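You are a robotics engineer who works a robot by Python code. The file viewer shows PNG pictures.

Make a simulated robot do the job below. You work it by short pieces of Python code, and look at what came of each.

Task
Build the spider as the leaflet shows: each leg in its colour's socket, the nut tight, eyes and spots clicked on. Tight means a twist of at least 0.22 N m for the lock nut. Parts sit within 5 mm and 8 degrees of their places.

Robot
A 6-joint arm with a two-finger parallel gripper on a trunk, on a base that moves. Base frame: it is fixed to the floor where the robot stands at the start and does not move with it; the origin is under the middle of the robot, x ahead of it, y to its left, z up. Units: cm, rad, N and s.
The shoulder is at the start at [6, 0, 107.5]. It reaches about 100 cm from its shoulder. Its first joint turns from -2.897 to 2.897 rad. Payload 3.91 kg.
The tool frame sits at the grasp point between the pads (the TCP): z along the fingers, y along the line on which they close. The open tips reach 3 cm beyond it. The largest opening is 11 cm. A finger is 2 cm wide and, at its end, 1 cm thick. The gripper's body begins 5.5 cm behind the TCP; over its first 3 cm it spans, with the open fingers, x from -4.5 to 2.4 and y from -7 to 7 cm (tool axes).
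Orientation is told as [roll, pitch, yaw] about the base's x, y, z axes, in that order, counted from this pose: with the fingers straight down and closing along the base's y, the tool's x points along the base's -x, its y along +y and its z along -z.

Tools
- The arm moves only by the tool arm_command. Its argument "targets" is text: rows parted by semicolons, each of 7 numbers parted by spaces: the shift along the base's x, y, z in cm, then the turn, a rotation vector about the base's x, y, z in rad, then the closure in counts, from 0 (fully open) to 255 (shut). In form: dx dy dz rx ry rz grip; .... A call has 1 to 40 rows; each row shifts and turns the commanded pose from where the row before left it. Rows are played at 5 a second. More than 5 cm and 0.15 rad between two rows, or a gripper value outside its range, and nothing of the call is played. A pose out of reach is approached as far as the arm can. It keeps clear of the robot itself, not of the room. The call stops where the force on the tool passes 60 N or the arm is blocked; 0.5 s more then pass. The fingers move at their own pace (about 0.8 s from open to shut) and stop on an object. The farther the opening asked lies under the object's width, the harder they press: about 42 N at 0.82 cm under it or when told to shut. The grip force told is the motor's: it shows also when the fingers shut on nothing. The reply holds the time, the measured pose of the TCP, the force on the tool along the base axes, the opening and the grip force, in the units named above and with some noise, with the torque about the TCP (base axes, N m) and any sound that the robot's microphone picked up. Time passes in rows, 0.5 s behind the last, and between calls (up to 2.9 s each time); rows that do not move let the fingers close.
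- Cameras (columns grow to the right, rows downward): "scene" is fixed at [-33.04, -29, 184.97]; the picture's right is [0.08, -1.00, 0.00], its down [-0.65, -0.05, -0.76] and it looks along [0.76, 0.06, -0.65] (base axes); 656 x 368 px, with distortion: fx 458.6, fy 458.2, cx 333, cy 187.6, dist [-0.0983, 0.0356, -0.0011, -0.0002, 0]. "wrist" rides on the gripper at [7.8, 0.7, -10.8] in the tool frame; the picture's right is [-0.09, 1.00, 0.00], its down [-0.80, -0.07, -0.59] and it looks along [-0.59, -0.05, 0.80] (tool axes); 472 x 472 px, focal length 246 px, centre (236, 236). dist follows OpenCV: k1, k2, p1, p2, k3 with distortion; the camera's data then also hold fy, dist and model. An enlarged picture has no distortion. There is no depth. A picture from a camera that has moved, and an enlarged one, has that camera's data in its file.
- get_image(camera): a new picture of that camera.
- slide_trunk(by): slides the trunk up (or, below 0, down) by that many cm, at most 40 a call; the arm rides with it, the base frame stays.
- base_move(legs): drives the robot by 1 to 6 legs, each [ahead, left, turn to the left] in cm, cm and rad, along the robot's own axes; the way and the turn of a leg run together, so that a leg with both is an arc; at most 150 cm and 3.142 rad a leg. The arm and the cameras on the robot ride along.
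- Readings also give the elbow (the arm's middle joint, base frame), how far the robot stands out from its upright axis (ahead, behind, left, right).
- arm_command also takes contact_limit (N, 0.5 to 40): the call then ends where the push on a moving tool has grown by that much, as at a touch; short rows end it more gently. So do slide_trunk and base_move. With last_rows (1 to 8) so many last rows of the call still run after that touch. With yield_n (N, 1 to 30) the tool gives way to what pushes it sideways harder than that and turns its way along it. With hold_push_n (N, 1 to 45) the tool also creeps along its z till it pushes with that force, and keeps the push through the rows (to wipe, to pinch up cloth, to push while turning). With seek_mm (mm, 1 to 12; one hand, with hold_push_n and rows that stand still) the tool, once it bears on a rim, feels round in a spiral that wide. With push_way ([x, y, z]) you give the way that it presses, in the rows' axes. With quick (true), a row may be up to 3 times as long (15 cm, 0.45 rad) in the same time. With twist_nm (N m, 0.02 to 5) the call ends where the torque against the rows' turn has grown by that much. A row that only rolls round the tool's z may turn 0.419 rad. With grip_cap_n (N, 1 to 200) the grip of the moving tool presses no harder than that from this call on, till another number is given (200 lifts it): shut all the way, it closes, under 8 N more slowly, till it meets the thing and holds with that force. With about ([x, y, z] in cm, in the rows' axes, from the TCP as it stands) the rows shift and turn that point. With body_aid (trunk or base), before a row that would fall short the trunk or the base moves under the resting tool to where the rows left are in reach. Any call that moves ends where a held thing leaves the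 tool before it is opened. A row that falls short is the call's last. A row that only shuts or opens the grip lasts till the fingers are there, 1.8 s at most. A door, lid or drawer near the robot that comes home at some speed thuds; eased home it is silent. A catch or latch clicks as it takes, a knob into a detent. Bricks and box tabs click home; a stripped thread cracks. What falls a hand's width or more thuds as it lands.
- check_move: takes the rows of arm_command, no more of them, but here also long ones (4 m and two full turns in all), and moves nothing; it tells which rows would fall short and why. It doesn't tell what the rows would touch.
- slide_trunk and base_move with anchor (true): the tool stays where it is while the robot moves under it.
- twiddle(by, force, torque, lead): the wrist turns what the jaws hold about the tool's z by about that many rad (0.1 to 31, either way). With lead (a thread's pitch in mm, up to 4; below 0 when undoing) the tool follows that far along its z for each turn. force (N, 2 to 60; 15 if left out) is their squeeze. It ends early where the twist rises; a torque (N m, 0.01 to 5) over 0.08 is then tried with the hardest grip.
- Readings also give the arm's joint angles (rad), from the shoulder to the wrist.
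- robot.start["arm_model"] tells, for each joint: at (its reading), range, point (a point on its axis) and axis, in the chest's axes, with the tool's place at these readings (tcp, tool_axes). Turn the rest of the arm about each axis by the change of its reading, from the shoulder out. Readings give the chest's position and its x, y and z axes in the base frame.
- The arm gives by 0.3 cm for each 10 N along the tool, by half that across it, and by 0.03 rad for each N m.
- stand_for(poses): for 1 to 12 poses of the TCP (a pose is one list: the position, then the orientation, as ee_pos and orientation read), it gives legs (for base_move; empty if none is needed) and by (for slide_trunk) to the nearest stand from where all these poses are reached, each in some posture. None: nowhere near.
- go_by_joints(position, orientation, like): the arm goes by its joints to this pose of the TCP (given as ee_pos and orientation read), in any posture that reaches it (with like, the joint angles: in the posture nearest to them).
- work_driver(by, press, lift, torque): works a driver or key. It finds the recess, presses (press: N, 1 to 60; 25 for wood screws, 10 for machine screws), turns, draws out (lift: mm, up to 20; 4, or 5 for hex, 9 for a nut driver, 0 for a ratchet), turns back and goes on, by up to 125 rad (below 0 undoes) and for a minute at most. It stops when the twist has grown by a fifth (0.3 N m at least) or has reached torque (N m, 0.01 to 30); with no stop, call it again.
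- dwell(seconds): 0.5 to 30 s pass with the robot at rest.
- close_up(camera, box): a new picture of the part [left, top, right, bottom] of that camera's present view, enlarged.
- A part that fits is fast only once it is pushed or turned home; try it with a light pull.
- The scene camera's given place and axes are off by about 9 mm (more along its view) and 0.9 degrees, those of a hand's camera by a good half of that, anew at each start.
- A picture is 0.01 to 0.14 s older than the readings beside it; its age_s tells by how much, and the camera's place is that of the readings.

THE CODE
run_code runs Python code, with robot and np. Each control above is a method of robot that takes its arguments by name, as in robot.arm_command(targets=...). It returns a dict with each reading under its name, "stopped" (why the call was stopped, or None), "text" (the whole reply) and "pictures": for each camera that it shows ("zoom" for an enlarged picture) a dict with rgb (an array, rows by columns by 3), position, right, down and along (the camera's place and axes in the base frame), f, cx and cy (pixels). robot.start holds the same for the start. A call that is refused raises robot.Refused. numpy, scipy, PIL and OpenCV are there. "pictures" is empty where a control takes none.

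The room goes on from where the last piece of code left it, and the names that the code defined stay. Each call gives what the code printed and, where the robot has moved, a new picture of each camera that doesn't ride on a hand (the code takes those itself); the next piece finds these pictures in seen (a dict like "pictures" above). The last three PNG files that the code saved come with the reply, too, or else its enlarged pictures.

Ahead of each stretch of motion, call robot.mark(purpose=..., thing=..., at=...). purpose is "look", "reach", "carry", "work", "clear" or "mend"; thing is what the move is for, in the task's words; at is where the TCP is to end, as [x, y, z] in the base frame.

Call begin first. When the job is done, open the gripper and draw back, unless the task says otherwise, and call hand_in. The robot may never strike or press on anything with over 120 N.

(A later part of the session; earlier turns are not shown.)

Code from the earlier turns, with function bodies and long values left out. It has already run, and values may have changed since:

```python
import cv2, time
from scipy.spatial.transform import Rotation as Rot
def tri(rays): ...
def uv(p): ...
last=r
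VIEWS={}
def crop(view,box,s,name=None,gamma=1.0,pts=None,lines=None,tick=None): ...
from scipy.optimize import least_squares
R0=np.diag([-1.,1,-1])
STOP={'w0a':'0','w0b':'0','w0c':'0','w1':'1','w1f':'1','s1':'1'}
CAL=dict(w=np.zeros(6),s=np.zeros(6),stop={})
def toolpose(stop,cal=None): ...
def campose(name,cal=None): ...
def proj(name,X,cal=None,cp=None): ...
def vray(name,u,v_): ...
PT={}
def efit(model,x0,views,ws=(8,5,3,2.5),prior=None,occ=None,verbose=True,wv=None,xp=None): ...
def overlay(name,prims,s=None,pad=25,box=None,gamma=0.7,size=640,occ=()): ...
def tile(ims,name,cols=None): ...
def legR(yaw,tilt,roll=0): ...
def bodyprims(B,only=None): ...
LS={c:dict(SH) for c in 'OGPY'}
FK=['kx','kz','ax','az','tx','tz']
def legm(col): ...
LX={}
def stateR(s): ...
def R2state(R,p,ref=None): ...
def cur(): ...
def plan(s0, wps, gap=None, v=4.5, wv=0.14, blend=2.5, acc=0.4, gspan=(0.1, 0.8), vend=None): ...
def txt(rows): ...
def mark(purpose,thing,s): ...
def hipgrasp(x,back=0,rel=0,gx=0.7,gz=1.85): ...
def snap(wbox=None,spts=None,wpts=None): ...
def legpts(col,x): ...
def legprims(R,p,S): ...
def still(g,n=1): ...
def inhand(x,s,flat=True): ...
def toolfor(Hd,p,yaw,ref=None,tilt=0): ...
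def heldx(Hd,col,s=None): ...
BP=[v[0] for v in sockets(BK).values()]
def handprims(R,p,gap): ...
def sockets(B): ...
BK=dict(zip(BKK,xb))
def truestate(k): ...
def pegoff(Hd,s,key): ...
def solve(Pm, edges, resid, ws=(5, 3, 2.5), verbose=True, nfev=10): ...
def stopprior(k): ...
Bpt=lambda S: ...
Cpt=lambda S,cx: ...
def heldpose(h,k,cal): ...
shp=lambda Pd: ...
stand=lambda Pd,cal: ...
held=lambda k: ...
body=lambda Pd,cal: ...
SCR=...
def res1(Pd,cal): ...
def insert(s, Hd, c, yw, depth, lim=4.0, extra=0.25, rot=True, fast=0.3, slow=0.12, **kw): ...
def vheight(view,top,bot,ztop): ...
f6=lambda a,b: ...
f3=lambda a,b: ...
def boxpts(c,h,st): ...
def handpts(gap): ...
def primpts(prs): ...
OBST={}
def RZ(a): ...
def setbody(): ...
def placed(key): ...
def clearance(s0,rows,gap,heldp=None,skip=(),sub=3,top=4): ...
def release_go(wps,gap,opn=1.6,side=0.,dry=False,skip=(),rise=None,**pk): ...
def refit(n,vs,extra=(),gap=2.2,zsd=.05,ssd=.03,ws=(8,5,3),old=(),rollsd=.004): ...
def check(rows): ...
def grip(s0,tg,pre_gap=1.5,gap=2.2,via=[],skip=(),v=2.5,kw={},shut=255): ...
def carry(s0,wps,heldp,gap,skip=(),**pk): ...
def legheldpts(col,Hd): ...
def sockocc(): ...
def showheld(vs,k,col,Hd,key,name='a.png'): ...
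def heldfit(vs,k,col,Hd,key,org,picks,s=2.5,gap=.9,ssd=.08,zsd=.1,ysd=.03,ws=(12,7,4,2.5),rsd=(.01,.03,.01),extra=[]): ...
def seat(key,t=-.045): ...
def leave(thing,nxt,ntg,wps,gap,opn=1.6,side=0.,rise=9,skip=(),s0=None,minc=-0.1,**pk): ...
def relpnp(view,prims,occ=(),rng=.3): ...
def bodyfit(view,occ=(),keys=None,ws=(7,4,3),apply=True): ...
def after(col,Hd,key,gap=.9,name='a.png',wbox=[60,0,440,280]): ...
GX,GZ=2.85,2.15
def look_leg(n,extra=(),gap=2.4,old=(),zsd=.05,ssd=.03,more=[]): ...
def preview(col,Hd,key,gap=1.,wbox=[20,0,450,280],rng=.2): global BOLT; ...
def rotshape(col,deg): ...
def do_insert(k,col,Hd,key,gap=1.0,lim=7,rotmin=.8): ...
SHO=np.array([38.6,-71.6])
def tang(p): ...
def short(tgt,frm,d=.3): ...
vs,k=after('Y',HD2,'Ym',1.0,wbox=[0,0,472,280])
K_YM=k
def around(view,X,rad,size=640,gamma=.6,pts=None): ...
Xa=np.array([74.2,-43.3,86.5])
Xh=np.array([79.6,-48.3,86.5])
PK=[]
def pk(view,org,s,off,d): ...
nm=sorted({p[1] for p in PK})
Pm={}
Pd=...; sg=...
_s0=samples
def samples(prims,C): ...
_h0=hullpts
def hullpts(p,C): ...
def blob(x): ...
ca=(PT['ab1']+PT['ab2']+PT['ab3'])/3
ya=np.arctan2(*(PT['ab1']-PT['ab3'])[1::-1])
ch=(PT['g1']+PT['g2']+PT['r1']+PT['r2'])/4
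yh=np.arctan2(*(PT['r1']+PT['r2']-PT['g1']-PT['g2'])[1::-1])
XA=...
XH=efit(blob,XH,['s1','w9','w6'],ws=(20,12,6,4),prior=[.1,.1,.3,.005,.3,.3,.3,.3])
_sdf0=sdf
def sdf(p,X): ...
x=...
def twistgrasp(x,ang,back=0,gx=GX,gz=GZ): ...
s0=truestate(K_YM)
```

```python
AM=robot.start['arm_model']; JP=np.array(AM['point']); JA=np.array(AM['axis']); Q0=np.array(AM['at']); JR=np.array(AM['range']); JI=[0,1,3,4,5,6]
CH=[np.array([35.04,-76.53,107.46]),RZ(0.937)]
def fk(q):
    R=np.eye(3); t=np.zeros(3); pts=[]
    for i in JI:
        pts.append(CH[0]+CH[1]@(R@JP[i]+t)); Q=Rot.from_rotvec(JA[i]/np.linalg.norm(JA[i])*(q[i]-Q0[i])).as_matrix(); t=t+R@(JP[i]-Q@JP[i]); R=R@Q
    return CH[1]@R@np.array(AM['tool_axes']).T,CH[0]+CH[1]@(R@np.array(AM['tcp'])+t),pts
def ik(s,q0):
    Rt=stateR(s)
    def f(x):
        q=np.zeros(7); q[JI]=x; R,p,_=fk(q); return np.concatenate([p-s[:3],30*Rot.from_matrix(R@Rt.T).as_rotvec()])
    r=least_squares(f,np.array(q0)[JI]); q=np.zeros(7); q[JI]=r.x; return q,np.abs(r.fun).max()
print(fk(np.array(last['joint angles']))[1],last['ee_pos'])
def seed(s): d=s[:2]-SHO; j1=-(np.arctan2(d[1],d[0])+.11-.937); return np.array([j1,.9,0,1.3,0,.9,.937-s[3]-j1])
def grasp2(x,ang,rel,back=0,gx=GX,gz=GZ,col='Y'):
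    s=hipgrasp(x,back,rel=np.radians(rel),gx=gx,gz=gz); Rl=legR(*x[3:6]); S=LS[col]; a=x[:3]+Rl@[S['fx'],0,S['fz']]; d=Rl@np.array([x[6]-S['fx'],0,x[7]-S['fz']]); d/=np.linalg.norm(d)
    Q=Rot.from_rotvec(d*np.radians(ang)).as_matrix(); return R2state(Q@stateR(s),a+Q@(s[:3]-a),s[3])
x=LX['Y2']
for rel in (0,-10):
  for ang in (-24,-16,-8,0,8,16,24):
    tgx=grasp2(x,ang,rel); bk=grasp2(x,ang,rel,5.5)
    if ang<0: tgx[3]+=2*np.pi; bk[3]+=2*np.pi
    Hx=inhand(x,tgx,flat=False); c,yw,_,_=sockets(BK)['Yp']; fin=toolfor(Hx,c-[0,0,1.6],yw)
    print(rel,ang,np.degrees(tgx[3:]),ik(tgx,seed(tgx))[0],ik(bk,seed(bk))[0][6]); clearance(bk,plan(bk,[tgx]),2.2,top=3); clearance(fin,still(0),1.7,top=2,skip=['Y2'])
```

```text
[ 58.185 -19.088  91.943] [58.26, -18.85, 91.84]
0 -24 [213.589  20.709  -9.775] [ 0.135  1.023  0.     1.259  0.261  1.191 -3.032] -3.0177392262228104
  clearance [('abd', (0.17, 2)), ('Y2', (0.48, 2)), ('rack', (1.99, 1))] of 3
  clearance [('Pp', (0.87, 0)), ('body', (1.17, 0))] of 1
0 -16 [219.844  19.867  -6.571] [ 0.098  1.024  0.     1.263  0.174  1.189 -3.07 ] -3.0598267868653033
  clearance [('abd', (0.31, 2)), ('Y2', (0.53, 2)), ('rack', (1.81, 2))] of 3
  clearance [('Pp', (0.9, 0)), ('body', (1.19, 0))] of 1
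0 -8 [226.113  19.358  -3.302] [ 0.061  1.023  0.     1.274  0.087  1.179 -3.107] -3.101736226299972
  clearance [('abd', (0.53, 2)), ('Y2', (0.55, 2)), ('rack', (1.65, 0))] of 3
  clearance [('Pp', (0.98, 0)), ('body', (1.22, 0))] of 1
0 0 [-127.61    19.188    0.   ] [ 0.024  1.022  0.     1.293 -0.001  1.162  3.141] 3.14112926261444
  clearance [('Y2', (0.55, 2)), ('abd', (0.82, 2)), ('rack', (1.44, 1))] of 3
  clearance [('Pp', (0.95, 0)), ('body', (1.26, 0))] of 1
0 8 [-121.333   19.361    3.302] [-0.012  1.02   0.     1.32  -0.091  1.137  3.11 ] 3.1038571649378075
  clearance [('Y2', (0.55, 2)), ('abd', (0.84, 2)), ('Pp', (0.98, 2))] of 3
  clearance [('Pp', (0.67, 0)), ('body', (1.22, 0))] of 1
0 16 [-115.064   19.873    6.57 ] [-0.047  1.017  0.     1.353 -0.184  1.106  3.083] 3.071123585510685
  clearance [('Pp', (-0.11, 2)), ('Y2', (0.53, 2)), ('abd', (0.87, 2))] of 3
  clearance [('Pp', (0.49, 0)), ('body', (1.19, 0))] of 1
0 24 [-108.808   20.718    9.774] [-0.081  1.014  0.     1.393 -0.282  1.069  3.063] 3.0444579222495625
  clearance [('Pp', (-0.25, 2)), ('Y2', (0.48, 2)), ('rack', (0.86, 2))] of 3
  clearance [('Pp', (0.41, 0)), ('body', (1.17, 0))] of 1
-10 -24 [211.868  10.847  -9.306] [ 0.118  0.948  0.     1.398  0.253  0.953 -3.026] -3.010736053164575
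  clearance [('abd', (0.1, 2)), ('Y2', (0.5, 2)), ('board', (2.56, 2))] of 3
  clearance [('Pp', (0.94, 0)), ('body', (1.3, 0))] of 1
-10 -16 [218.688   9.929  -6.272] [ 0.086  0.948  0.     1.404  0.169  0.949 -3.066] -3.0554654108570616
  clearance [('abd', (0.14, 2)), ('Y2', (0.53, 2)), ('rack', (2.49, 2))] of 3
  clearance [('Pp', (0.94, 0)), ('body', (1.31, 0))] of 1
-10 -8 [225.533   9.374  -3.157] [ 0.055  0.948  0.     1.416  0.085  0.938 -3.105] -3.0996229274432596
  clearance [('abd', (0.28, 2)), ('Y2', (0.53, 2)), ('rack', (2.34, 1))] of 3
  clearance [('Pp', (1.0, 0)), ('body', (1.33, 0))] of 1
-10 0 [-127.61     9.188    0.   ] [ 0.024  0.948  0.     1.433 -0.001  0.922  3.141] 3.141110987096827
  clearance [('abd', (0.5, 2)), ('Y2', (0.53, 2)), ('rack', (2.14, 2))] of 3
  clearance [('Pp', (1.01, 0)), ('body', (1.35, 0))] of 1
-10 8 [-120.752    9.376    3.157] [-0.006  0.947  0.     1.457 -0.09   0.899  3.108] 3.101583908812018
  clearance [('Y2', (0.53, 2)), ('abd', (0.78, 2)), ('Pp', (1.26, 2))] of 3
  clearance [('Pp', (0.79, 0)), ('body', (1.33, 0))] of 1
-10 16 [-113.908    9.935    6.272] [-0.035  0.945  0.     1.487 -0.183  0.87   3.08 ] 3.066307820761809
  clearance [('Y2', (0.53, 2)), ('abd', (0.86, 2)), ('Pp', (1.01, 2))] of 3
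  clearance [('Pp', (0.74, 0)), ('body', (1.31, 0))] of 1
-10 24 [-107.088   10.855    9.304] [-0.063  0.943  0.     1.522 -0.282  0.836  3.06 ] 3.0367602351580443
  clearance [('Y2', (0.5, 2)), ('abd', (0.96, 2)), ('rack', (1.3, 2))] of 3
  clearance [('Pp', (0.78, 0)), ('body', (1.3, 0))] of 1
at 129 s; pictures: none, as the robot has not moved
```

```python
def flip(s): return np.array([s[0],s[1],s[2],s[3]+np.pi,-s[4],0])
x=LX['Y2']; tg=flip(hipgrasp(x,gx=GX,gz=GZ)); pre=flip(hipgrasp(x,5.5,gx=GX,gz=GZ)); clearance(pre,plan(pre,[tg]),2.2)
Hx=inhand(x,tg); c,yw,_,_=sockets(BK)['Yp']; fin=toolfor(Hx,c-[0,0,1.6],yw,ref=yw+np.pi); print(np.degrees(fin[3:]),ik(fin,seed(fin))); clearance(fin,still(0),1.7,skip=['Y2'])
leave('yellow leg','yellow leg',tg,[pre+[0,0,8,0,.1,0],pre],2.2,opn=1.7,s0=truestate(K_YM),rise=9.5)
vs,k=look_leg('Y2',zsd=.04,ssd=.04,gap=2.2,old=[('w1',()),('w11',())])
```

```text
clearance [('Y2', (0.55, 2)), ('abd', (0.82, 2)), ('rack', (1.44, 1)), ('Pp', (2.04, 2))] of 3
[196.872  -0.      0.   ] (array([-0.265,  0.875,  0.   ,  1.384, -0.001,  0.883, -2.234]), np.float64(6.539480068568082e-11))
  clearance [('Pp', (0.95, 0)), ('body', (1.26, 0)), ('Gp', (3.8, 0)), ('bolt', (3.86, 0))] of 1
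  clearance [('Ym', (0.27, 0)), ('Pm', (1.08, 0)), ('body', (1.59, 0)), ('Y2', (1.69, 10))] of 11
t 133.4 stop None ee [75.54, -34.19, 91.69] [0.004, 0.328, 0.917] F [0.4, -0.3, -0.4] T [0.01, 0.02, 0.02] gap 2.13 0.1 q [0.023, 0.956, 0.0, 1.232, 0.005, 1.279, -0.003] ["joints allow a turn about the tool's z of: [2.967, -2.967]"]
rows 11 err [ 0.012  0.192 -0.105] [0.175 0.609 0.367]
snap ['w29', 's29']
  coarse (np.float64(4.428856682481793), array([-0.006,  0.112, -0.014]))
  edges [('w29', 103, 0.82), ('s29', 123, 0.56), ('w1', 131, 0.55), ('w11', 131, 0.77)]
  pts [0.]
Y2 [ 75.171 -35.061  80.983] [-127.569   19.139    0.044] [ 5.989  6.82  10.22   1.99  12.005 -3.916] moved [-0.007  0.006  0.017] stop [-0.069 -0.096 -0.139]
at 133 s; pictures: scene, a.png, b.png
```

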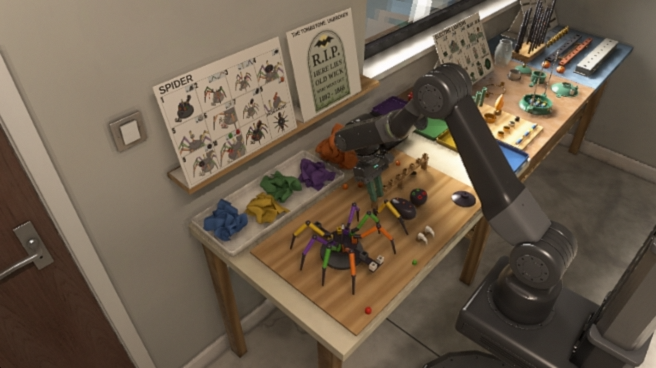

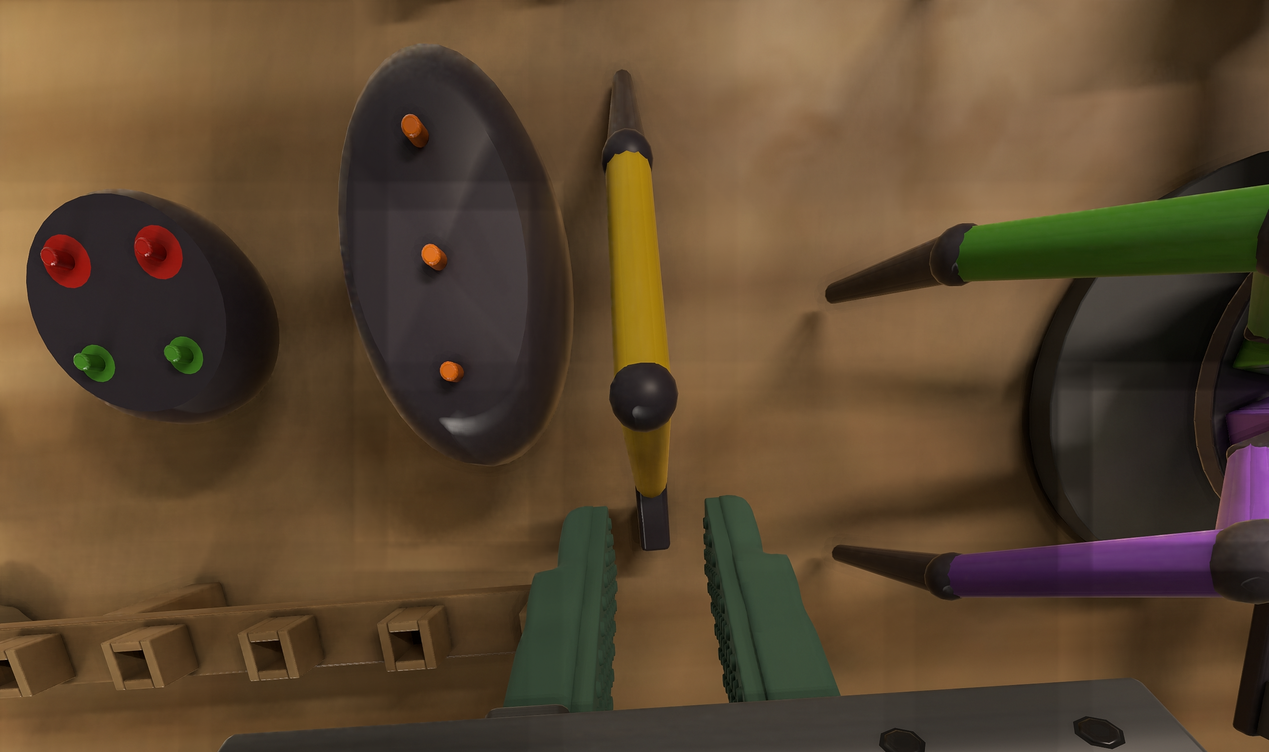

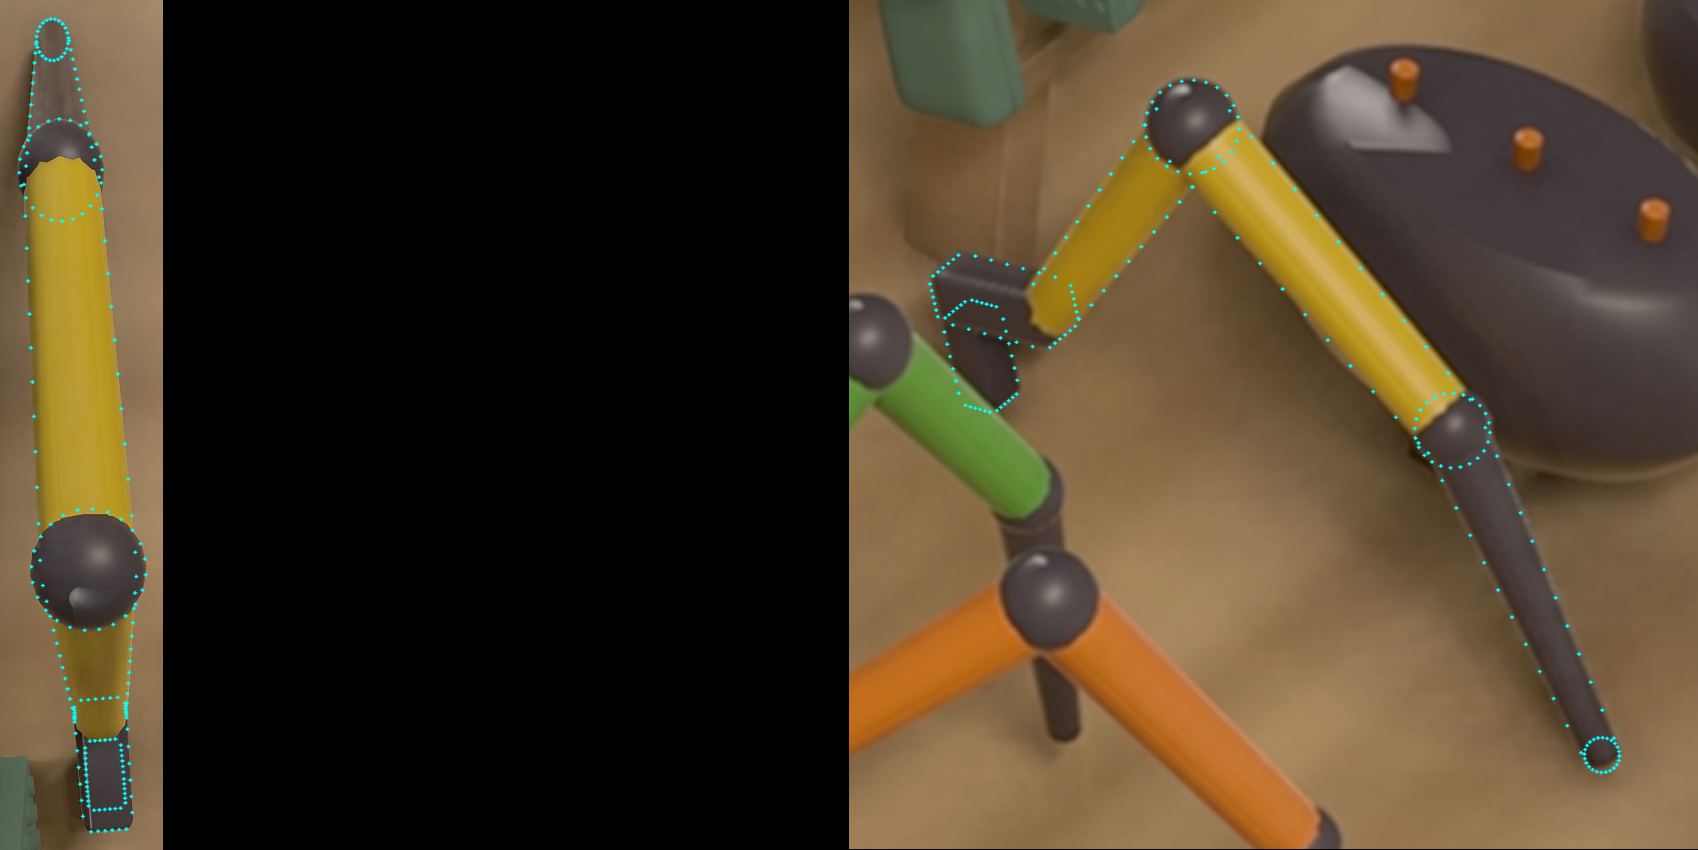

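```python
x=LX['Y2']; tg=flip(hipgrasp(x,gx=GX,gz=GZ)); r=grip(truestate(k),tg,pre_gap=1.6,gap=2.2); assert .85<r['finger_gap']<1.3
HD=inhand(x,tg); del OBST['Y2']; print(HD)
c,yw,_,_=sockets(BK)['Yp']; tgt=short(toolfor(HD,c+[0,0,.8],yw,ref=yw+np.pi),tg,.25)
up=tg+[0,0,13,0,.1,0]; ov=short(tgt+[0,0,7,0,0,0],tg,.3); mid=(up+ov)/2; mid[2]=ov[2]+2; mid[3]+=.4
hp=legheldpts('Y',HD); o=clearance(tg,plan(tg,[up,mid,ov,tgt],blend=[4,6,3],vend=.25),1.1,hp,top=6,skip=['board']); assert o[0][1][0]>.3
mark('carry','yellow leg',toolfor(HD,c-[0,0,1.6],yw))
carry(tg,[up,mid,ov,tgt],hp,1.1,blend=[4,6,3],vend=.25,skip=['board'])
vs=snap(wbox=[0,0,472,280],spts=list(legpts('Y',heldx(HD,'Y')))+BP+[tgt[:3]+[0,0,9]]); k=STOP[vs[0]]; CAL['stop'][k]=stopprior(k)[1]; R_,p_=toolpose(k)
pr=legprims(R_@HD[0],p_+R_@HD[1],LS['Y']); oc=handprims(R_,p_,1)+pr; bodyfit(vs[1],oc)
tile([overlay(vs[0],pr+bodyprims(BK),size=1700,pad=60)],'a.png'); tile([overlay(vs[1],pr+bodyprims(BK,['Yp']),size=1200,pad=60)],'b.png')
```

```text
clearance [('Y2', (0.51, 2)), ('abd', (0.83, 4)), ('rack', (1.37, 0)), ('Pp', (2.03, 4))] of 5
t 135.8 stop None ee [74.66, -35.71, 87.08] [-0.001, 0.337, 0.911] F [-1.0, 0.2, 0.6] T [0.0, 0.02, -0.01] gap 0.94 41.8 q [0.024, 1.012, 0.0, 1.297, 0.0, 1.168, 0.0] ['mean force: [0.08, -0.33, 0.13]', "joints allow a turn about the tool's z of: [2.967, -2.967]"]
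(array([[ 1.,  0.,  0.],
       [ 0., -1.,  0.],
       [ 0.,  0., -1.]]), array([-2.85,  0.  ,  5.15]))
  clearance [('body', (0.8, 23)), ('Pp', (0.99, 23)), ('abd', (1.2, 0)), ('rack', (1.52, 1)), ('Gp', (2.92, 23)), ('bolt', (2.98, 23))] of 24
  clearance [('body', (0.8, 23)), ('Pp', (0.99, 23)), ('abd', (1.2, 0)), ('rack', (1.52, 1))] of 24
t 141.1 stop None ee [64.57, -23.55, 94.25] [-0.009, 0.0, -2.848] F [-0.1, 1.7, -0.7] T [-0.03, -0.02, 0.01] gap 0.94 42.1 q [-0.257, 0.824, 0.0, 1.382, 0.005, 0.927, -2.244] ["joints allow a turn about the tool's z of: [5.236, -0.698]"]
snap ['w30', 's30']
  fit {'s30': (189, 0.17)}
  body shift s30 [-0.007  0.006] 0.000654495643332371
at 141 s; pictures: scene, a.png, b.png
```

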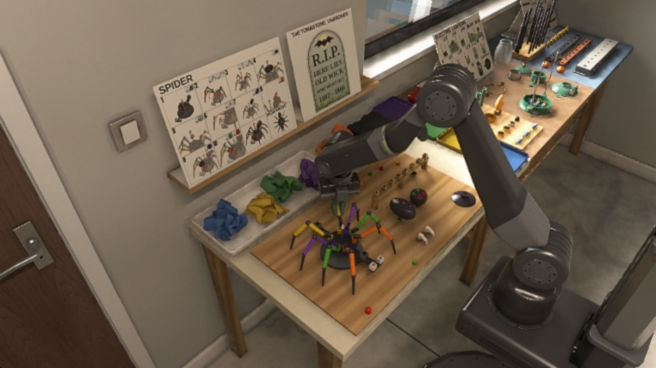

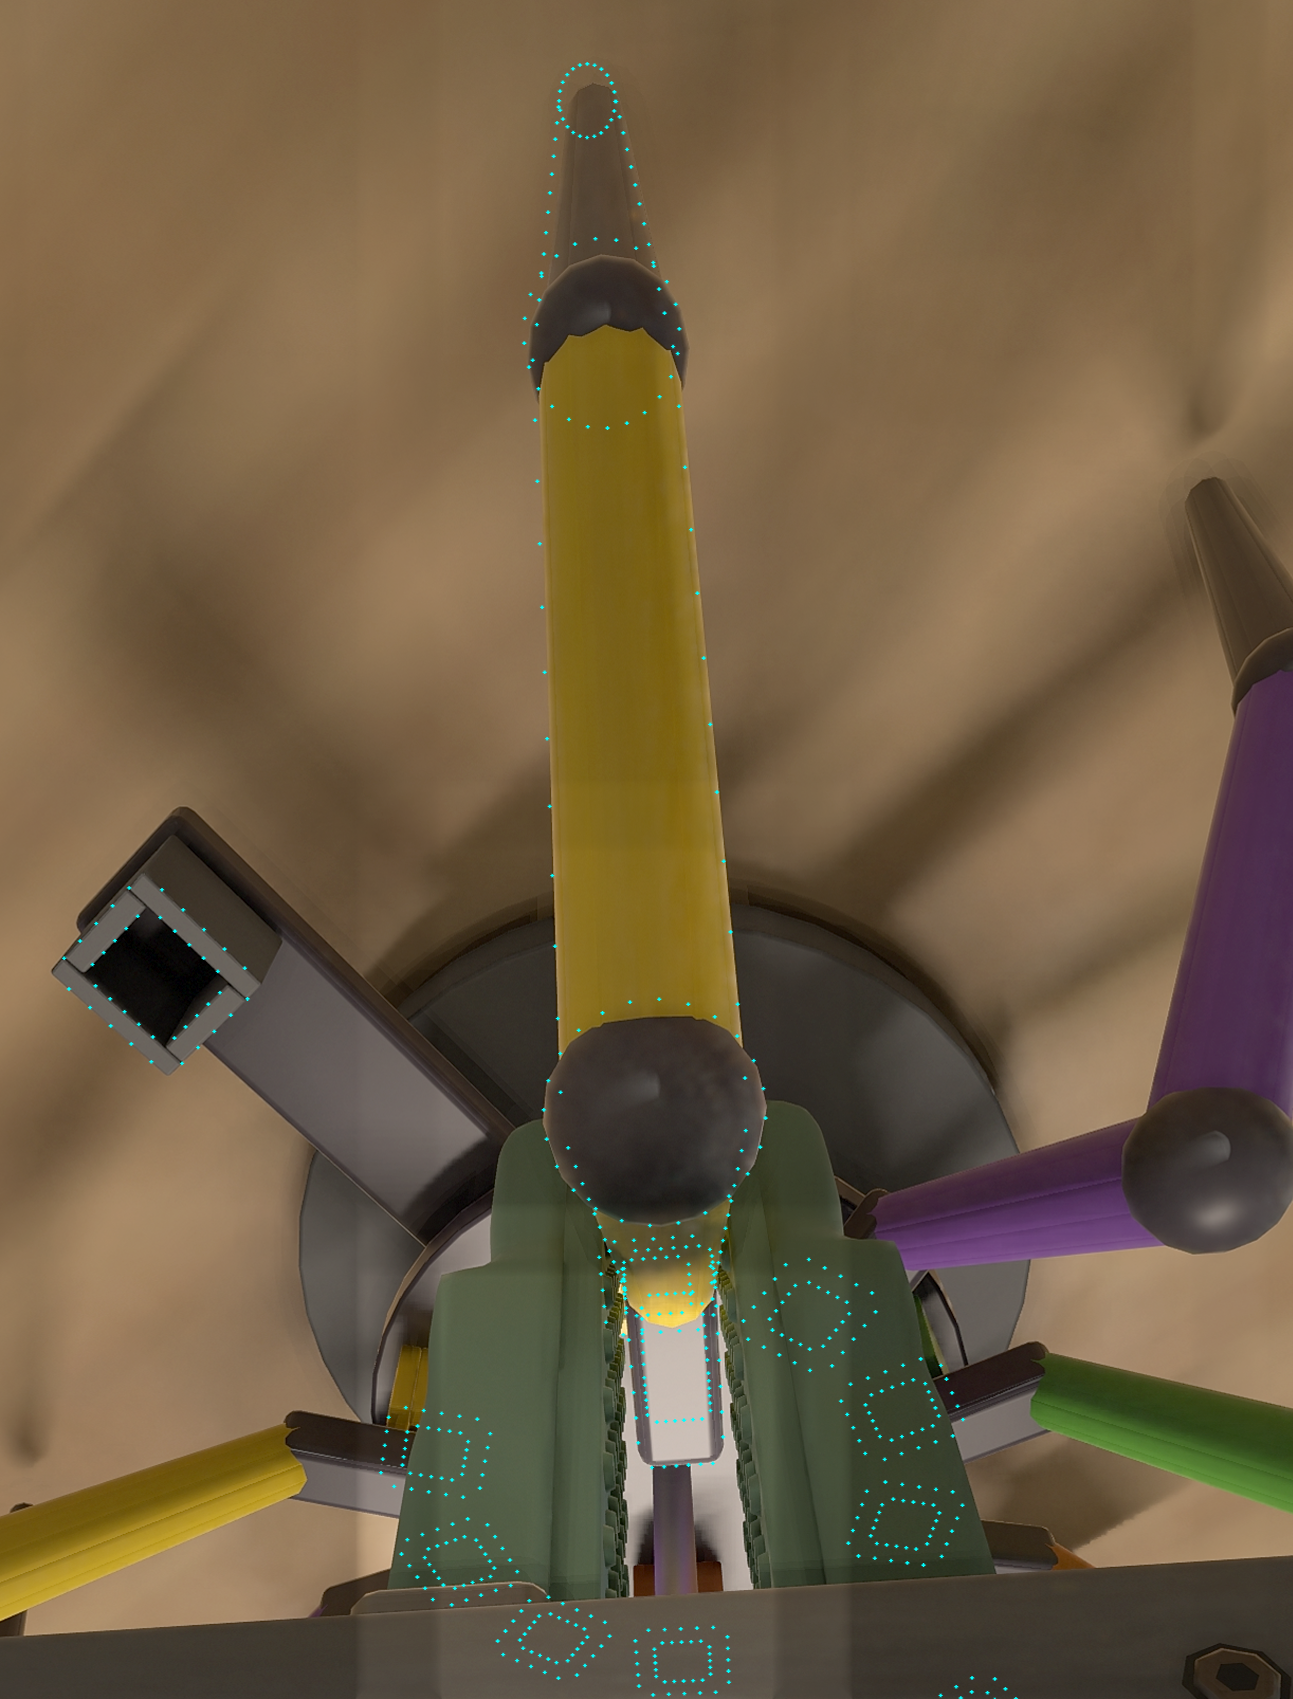

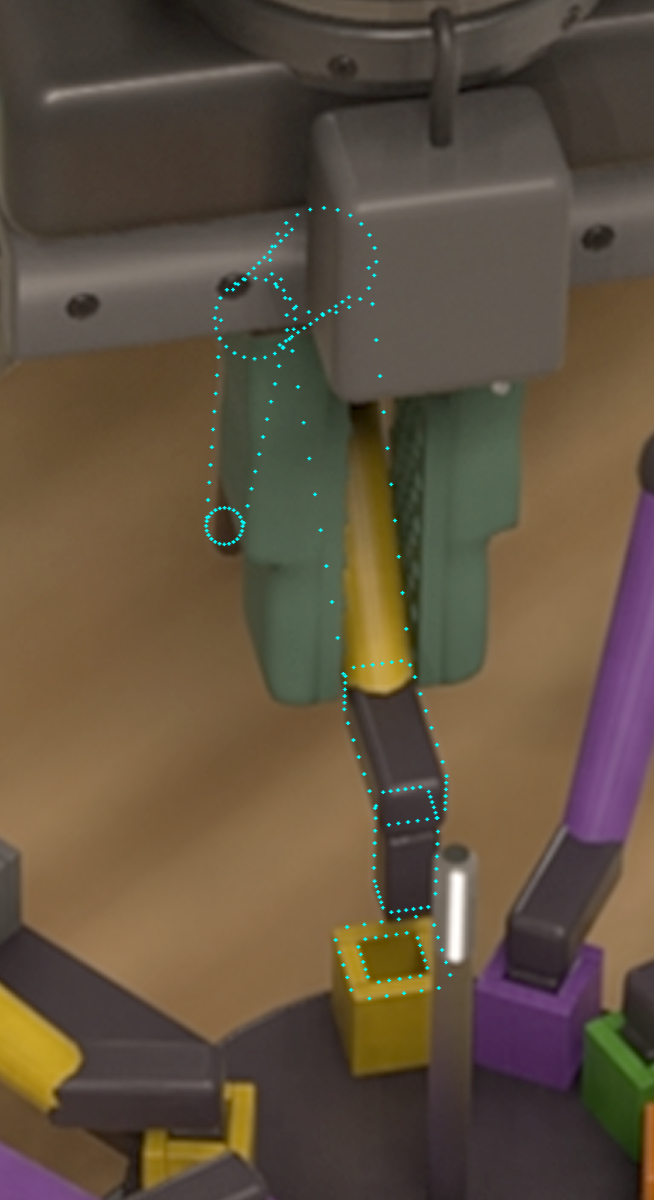

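```python
def screwobs(view,k,w=7):
    R,p=toolpose(k); C=campose(view)[1]; out=[]; g=cv2.GaussianBlur(VIEWS[view]['rgb'].astype(np.float32).mean(2),(0,0),1.2)
    for n,L in SCR.items():
        X=p+R@L; nrm=R[:,0]*np.sign(L[0]); cs=nrm@(C-X)/np.linalg.norm(C-X)
        if cs<.25: continue
        q=proj(view,X); i,j=int(q[1]),int(q[0])
        if i<w+8 or j<w+8 or i>g.shape[0]-w-9 or j>g.shape[1]-w-9: continue
        b=cv2.GaussianBlur(g[i-w-8:i+w+9,j-w-8:j+w+9],(0,0),2); a,c_=np.unravel_index(b[8:-8,8:-8].argmin(),(2*w+1,2*w+1)); i,j=i-w+a,j-w+c_
        P_=g[i-7:i+8,j-7:j+8]; bg=np.median(np.concatenate([P_[0],P_[-1],P_[:,0],P_[:,-1]])); m=np.clip((bg*.88-P_)/(bg*.15),0,1)
        if m.sum()<8 or m.sum()>110: continue
        yy,xx=np.mgrid[-7:8,-7:8]; o=np.array([j+.5+(m*xx).sum()/m.sum(),i+.5+(m*yy).sum()/m.sum()])
        if np.linalg.norm(o-q)<w: out.append((L,o)); print('   screw',n,o-q,round(float(m.sum())))
    return out
so=screwobs(vs[1],k)
Bf=R0@np.diag([-1.,-1,1]); HH=lambda h:(Bf@Rot.from_euler('ZYX',h[3:]).as_matrix(),h[:3])
def mleg(Pd,cal): R,p=toolpose(k,cal); Hn=HH(Pd['h']); return legprims(R@Hn[0],p+R@Hn[1],dict(LS['Y'],**dict(zip(FK,Pd['sh']))))
boltp=('cone',np.array([BK['x'],BK['y'],86.5]),np.array([BK['x'],BK['y'],91.5]),.27,.27)
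def rs(Pd,cal): R,p=toolpose(k,cal); return [0]+[e for L,o in so for e in (proj(vs[1],p+R@L,cal)-o)/.5]
sh=[LS['Y'][q] for q in FK]; h0=[*HD[1],0,0,0]; hnd=handprims(R_,p_,.94)
Pd,sg=solve({'h':([-2.85,0,5.25,0,.01,0],h0,[.2,.05,.2,.015,.02,.015]),'sh':(sh,sh,.04),'stop:'+k:stopprior(k)},[(vs[0],mleg,hnd[-1:],.5),(vs[1],mleg,hnd+sockocc(),1),(vs[0],lambda Pd,cal:bodyprims(BK,['A']),(),.5)],rs,ws=(14,8,5,3))
HD2=HH(Pd['h']); print(Pd,sg['h'],sg['stop:'+k]); pegoff(HD2,truestate(k),'Yp'); pr=mleg(Pd,CAL); q=proj(vs[0],pr[1][1])
tile([overlay(vs[0],pr[:4]+[boltp],s=2,box=[q[0]-150,q[1]-330,q[0]+150,q[1]+230],gamma=.7),overlay(vs[1],pr[:2]+bodyprims(BK,['Yp']),size=1000,pad=20)],'a.png')
```

```text
screw T:b1 [-0.269  0.605] 62
   screw T:b2 [0.053 0.521] 67
   screw T:b3 [-0.613  0.488] 69
   screw T:b4 [-0.691  0.243] 56
  edges [('w30', 97, 0.75), ('s30', 34, 0.17), ('w30', 40, 0.12)]
  pts [ 0.  -0.1 -0.1 -0.7 -0.   0.6 -0.1  0.7  0.3]
{'h': array([-2.959, -0.001,  5.2  , -0.005,  0.007, -0.004]), 'sh': array([ 6.029,  6.837, 10.271,  1.991, 12.075, -3.915]), 'stop:30': array([-0.001, -0.001,  0.001,  0.023,  0.008, -0.119])} [0.022 0.008 0.033 0.001 0.004 0.001] [0.001 0.001 0.001 0.01  0.007 0.018]
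  peg in socket frame [ 0.078 -0.184  1.013] angles zyx [-0.358  0.491  0.247]
at 141 s; pictures: a.png
```

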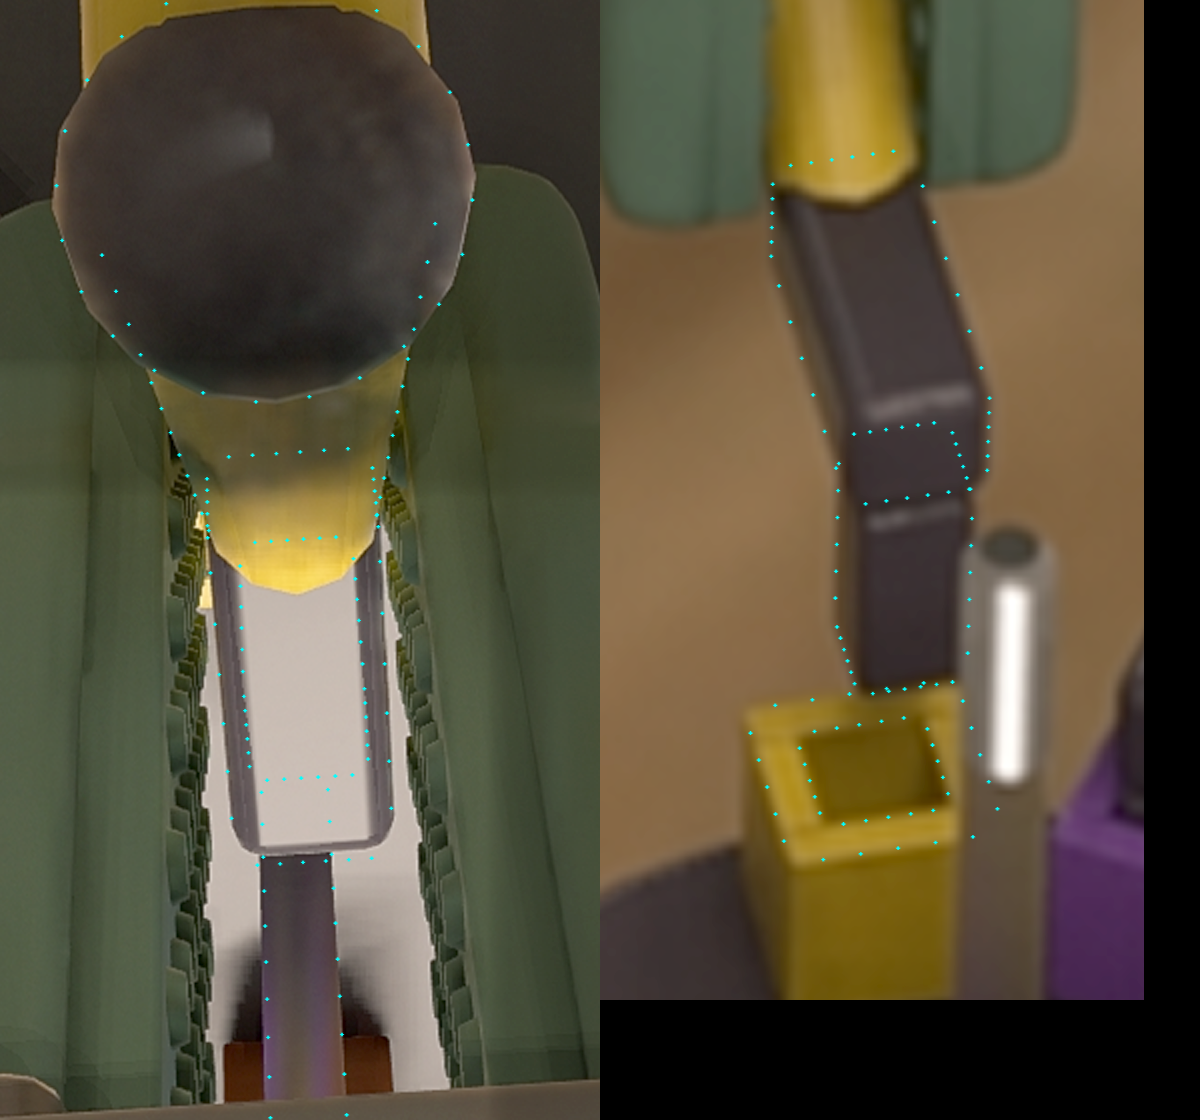

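```python
HD2=(HD2[0],HD2[1]+[.03,0,.03]); c,yw,_,_=sockets(BK)['Yp']
r=insert(truestate(k),HD2,c,yw,1.6,lim=8,extra=.3,rot=False)
s=cur(); vs=snap(wbox=[60,0,400,280],spts=list(legpts('Y',heldx(HD2,'Y')))+BP+[s[:3]+[0,0,9]]); k=STOP[vs[0]]; CAL['stop'][k]=stopprior(k)[1]; R_,p_=toolpose(k)
pr=legprims(R_@HD2[0],p_+R_@HD2[1],LS['Y']); pegoff(HD2,truestate(k),'Yp')
tile([overlay(vs[1],pr[:2]+bodyprims(BK,['Yp']),size=900,pad=60)],'a.png')
```

```text
insert d [-0.157  0.144  0.   ] rot [0. 0. 0.] h 0.98 rows 18
t 145.3 stop stopped in row 19: the force on the tool changed by as much as was asked; the commanded pose now lies on the row's line, as far along as the tool got ee [64.54, -23.39, 91.88] [0.005, -0.004, -2.847] F [0.0, 0.3, -0.1] T [-0.01, -0.03, 0.01] gap 0.94 42.2 q [-0.262, 0.871, 0.0, 1.381, 0.002, 0.894, -2.238] ["joints allow a turn about the tool's z of: [5.236, -0.698]", "stopped in row 19: the force on the tool changed by as much as was asked; the commanded pose now lies on the row's line, as far along as the tool got"]
  went 2.4649102324159315 of 2.582554675796237
snap ['w31', 's31']
  peg in socket frame [ 0.062 -0.078 -1.474] angles zyx [-0.274  0.652 -0.505]
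at 145 s; pictures: scene, a.png
```

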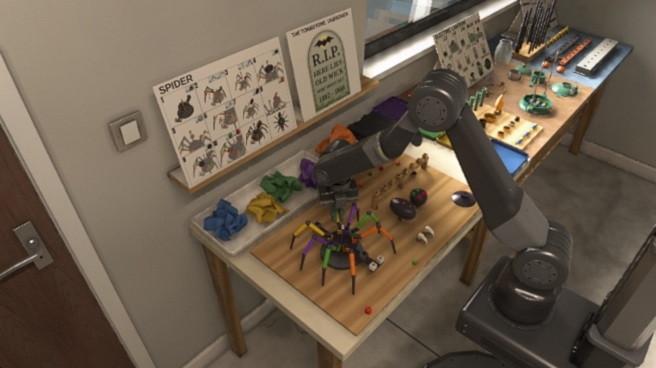

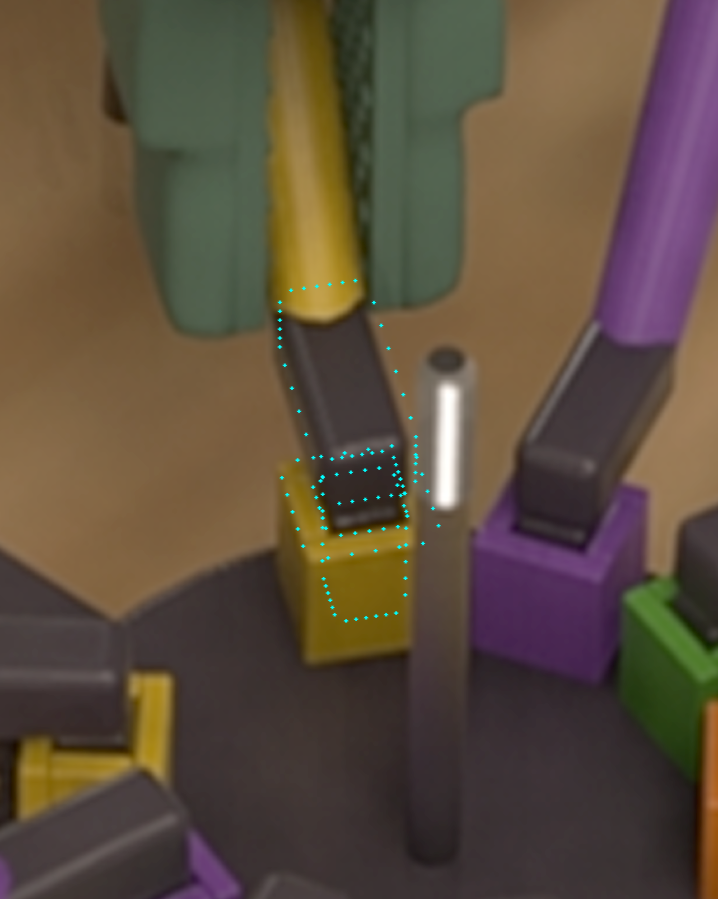

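```python
seat('Yp'); K_YP=k
X,e=tri([vray('w6',1110/.55,273/.55),vray('w21',960/.45,327/.45),vray('s1',1355,418)]); print(X,e)
I3=np.eye(3)
def capprims(c,R,S):
    # c: centre of the hub's top; S: hub radius, hole radius, hub height, rim radius, rim's top below hub top, rim thickness
    z=R[:,2]; return [('circ',c,R,S[0]),('circ',c,R,S[1]),('circ',c-z*S[2],R,S[0],1),('circ',c-z*S[4],R,S[3],-1),('circ',c-z*(S[4]+S[5]),R,S[3],1)]
mc=lambda x:capprims(np.array(x[:3]),I3,x[3:])
XC=np.array([*X,1.35,.33,1.0,4.0,2.3,.25])
XC=efit(mc,XC,['w6','w21','s1'],ws=(25,15,8,4,3),prior=[.2,.2,.2]+[.3]*6); print(XC)
tile([overlay(v,mc(XC)) for v in ('w6','w21','s1')],'a.png')
Xn=np.array([96.6,-48.2,81.5])
tile([around(v,Xn,4) for v in ('sC','w18','w21','w14','s18','s21')],'b.png',3)
```

```text
[ 85.969 -65.04   83.541] [0.038094002945847145, 0.033064910522533755, 0.06560193912054539]
  fit {'w6': (106, 0.3), 'w21': (120, 0.36), 's1': (123, 0.92)}
[ 85.962 -65.001  83.557   1.396   0.365   1.093   4.082   2.192   0.391]
sC org [100, 31] s 4.8485
w18 org [1576, 430] s 1.3169
w21 org [996, 1138] s 1.6931
w14 org [-44, 600] s 1.3974
s18 org [261, 385] s 4.8485
s21 org [82, 211] s 4.8485
at 145 s; pictures: a.png, b.png
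```

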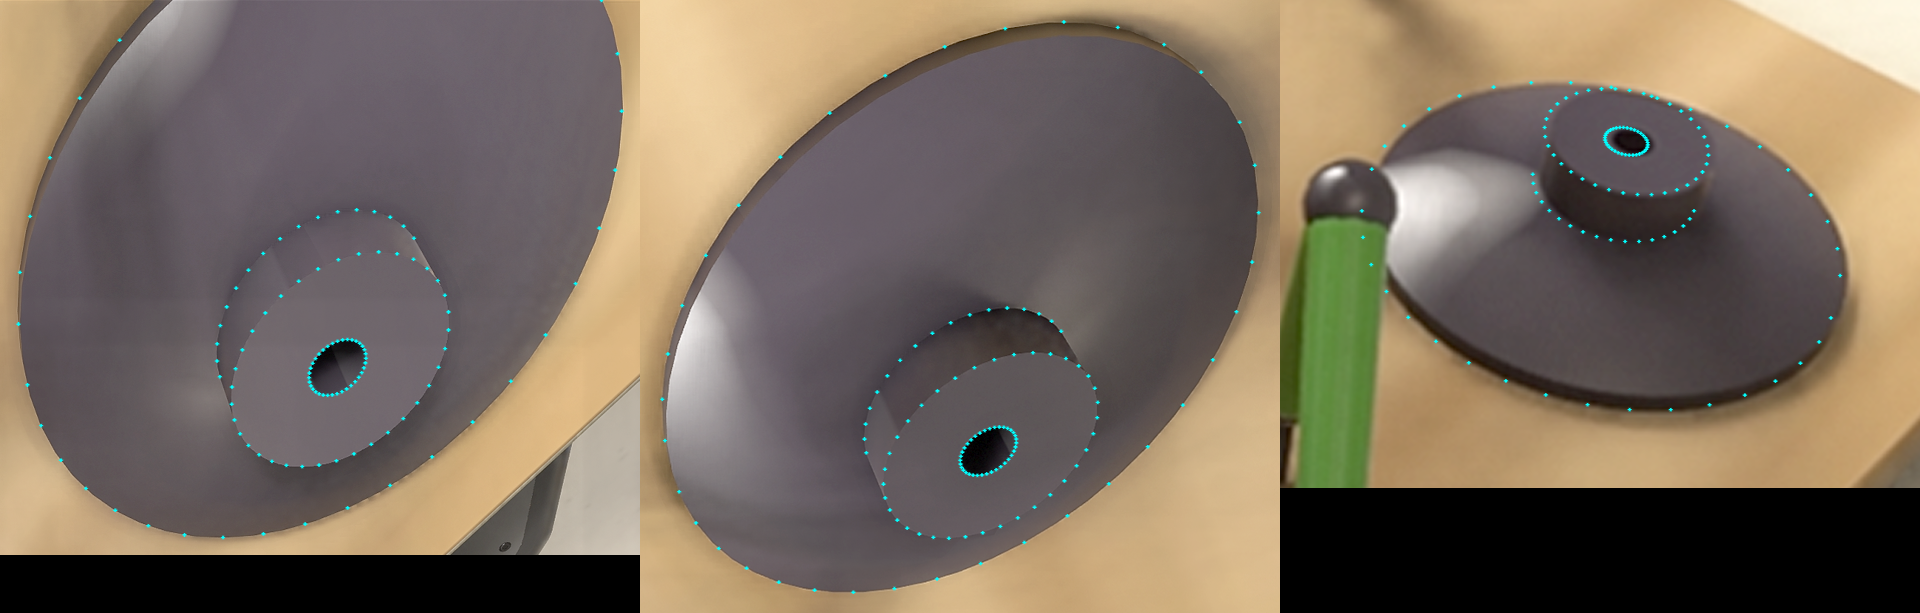

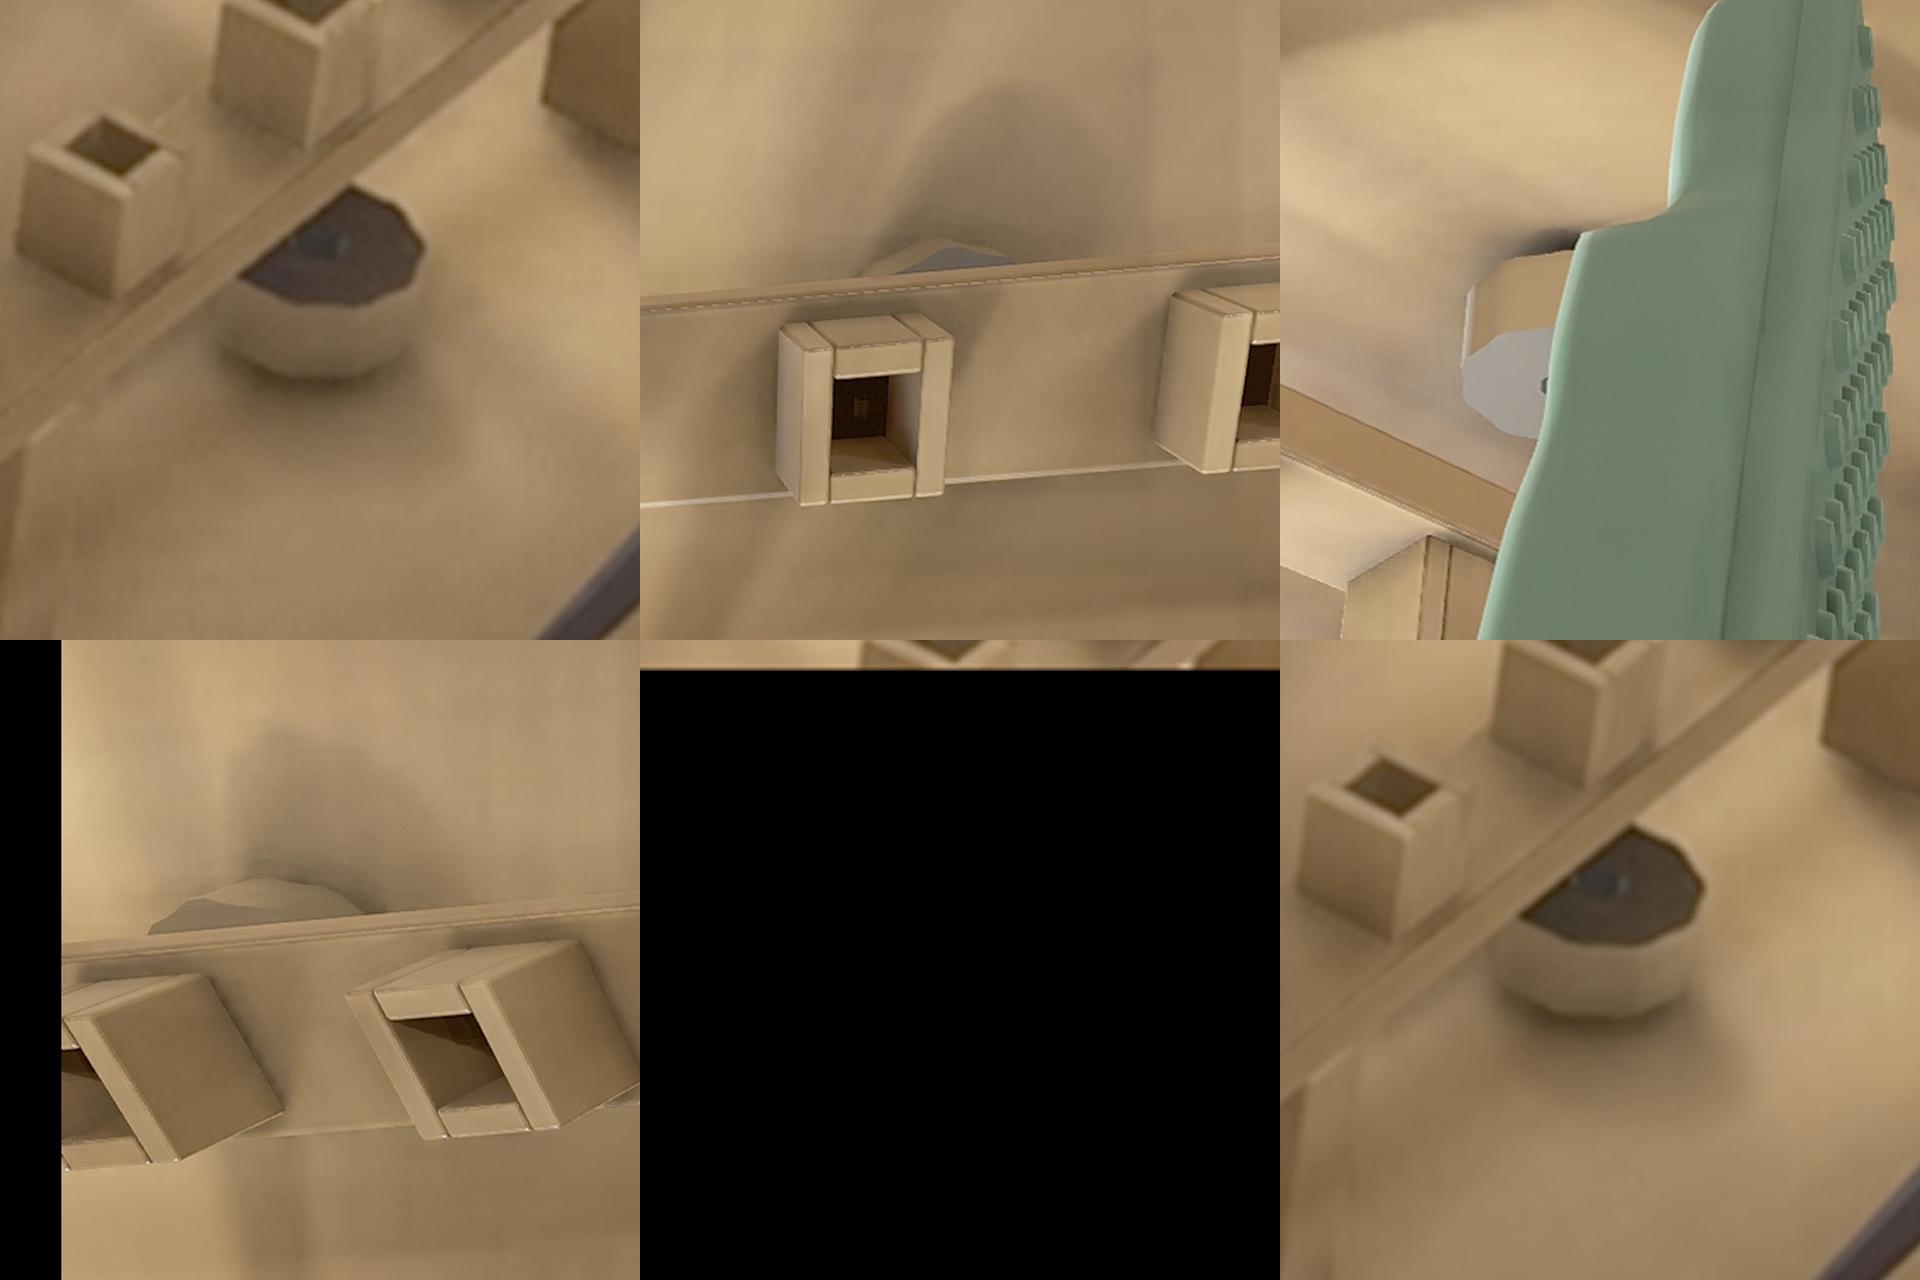

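```python
OBST['cap']=[('cyl',np.array([XC[0],XC[1],81.2]),4.1,.25),('cyl',np.array([XC[0],XC[1],81.8]),2.6,.25),('cyl',np.array([XC[0],XC[1],83.0]),1.4,.55)]
def vgrasp(p,ztip,yaw,back=0): return np.array([p[0],p[1],ztip+3+back,yaw,0,0])
yc=np.radians(135); tg=vgrasp(XC,XC[2]-.95,yc); pre=vgrasp(XC,XC[2]-.95,yc,4)
leave('yellow leg','cap',tg,[pre+[-1,1,9.5,0,0,0],pre],4.2,opn=1.7,s0=truestate(K_YP),rise=9,blend=[2.5,6])
s=cur(); vs=snap(spts=[XC[:3]+d for d in([5,5,-2],[-5,-5,-2],[5,-5,0],[-5,5,0])]+[s[:3]+[0,0,10]]+BP); k=STOP[vs[0]]; CAL['stop'][k]=stopprior(k)[1]; R_,p_=toolpose(k); hnd=handprims(R_,p_,4.2)
relpnp(vs[0],mc(XC),hnd); so=screwobs(vs[1],k)
def rs(Pd,cal): R,p=toolpose(k,cal); return [0]+[e for L,o in so for e in (proj(vs[1],p+R@L,cal)-o)/.6]
m=lambda Pd,cal:mc(np.concatenate([Pd['c'],Pd['S']]))
Pd,sg=solve({'c':(XC[:3],XC[:3],[.15,.15,.05]),'S':(XC[3:],XC[3:],.03),'stop:'+k:stopprior(k)},[(vs[0],m,hnd,.6),(vs[1],m,hnd,1)],rs,ws=(6,4,3)); XC=np.concatenate([Pd['c'],Pd['S']]); print(XC,Pd['stop:'+k],truestate(k)-pre)
tile([overlay(v,mc(XC),size=800,pad=60) for v in vs],'a.png')
```

```text
clearance [('Yp', (0.23, 0)), ('Pp', (1.15, 0)), ('body', (1.83, 0)), ('cap', (3.06, 15))] of 16
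t 150.8 stop None ee [85.84, -64.96, 89.64] [-0.001, 0.004, 2.358] F [0.1, 0.3, -0.3] T [-0.03, -0.03, -0.01] gap 4.19 0.1 q [0.654, 0.805, 0.0, 1.634, -0.003, 0.696, -2.073] ["joints allow a turn about the tool's z of: [5.061, -0.873]"]
rows 16 err [-0.252 -0.023 -0.025] [ 0.205 -0.152 -0.201]
snap ['w32', 's32']
  coarse (np.float64(4.6125717876659085), array([-0.036,  0.042,  0.022]))
   screw T:b1 [1.601 0.524] 36
   screw T:b2 [-4.495 -5.253] 75
   screw T:b3 [ 0.732 -1.117] 45
   screw T:b4 [ 1.639 -0.212] 40
  edges [('w32', 113, 0.33), ('s32', 122, 0.36)]
  pts [ 0.  -1.7 -2.   8.5  7.4 -0.1  0.1 -1.5 -1.6]
[ 85.919 -65.059  83.591   1.402   0.363   1.092   4.106   2.211   0.39 ] [-0.005  0.002 -0.001  0.082 -0.052  0.079] [-0.169 -0.075  0.054  0.002 -0.004  0.001]
at 151 s; pictures: scene, a.png
```

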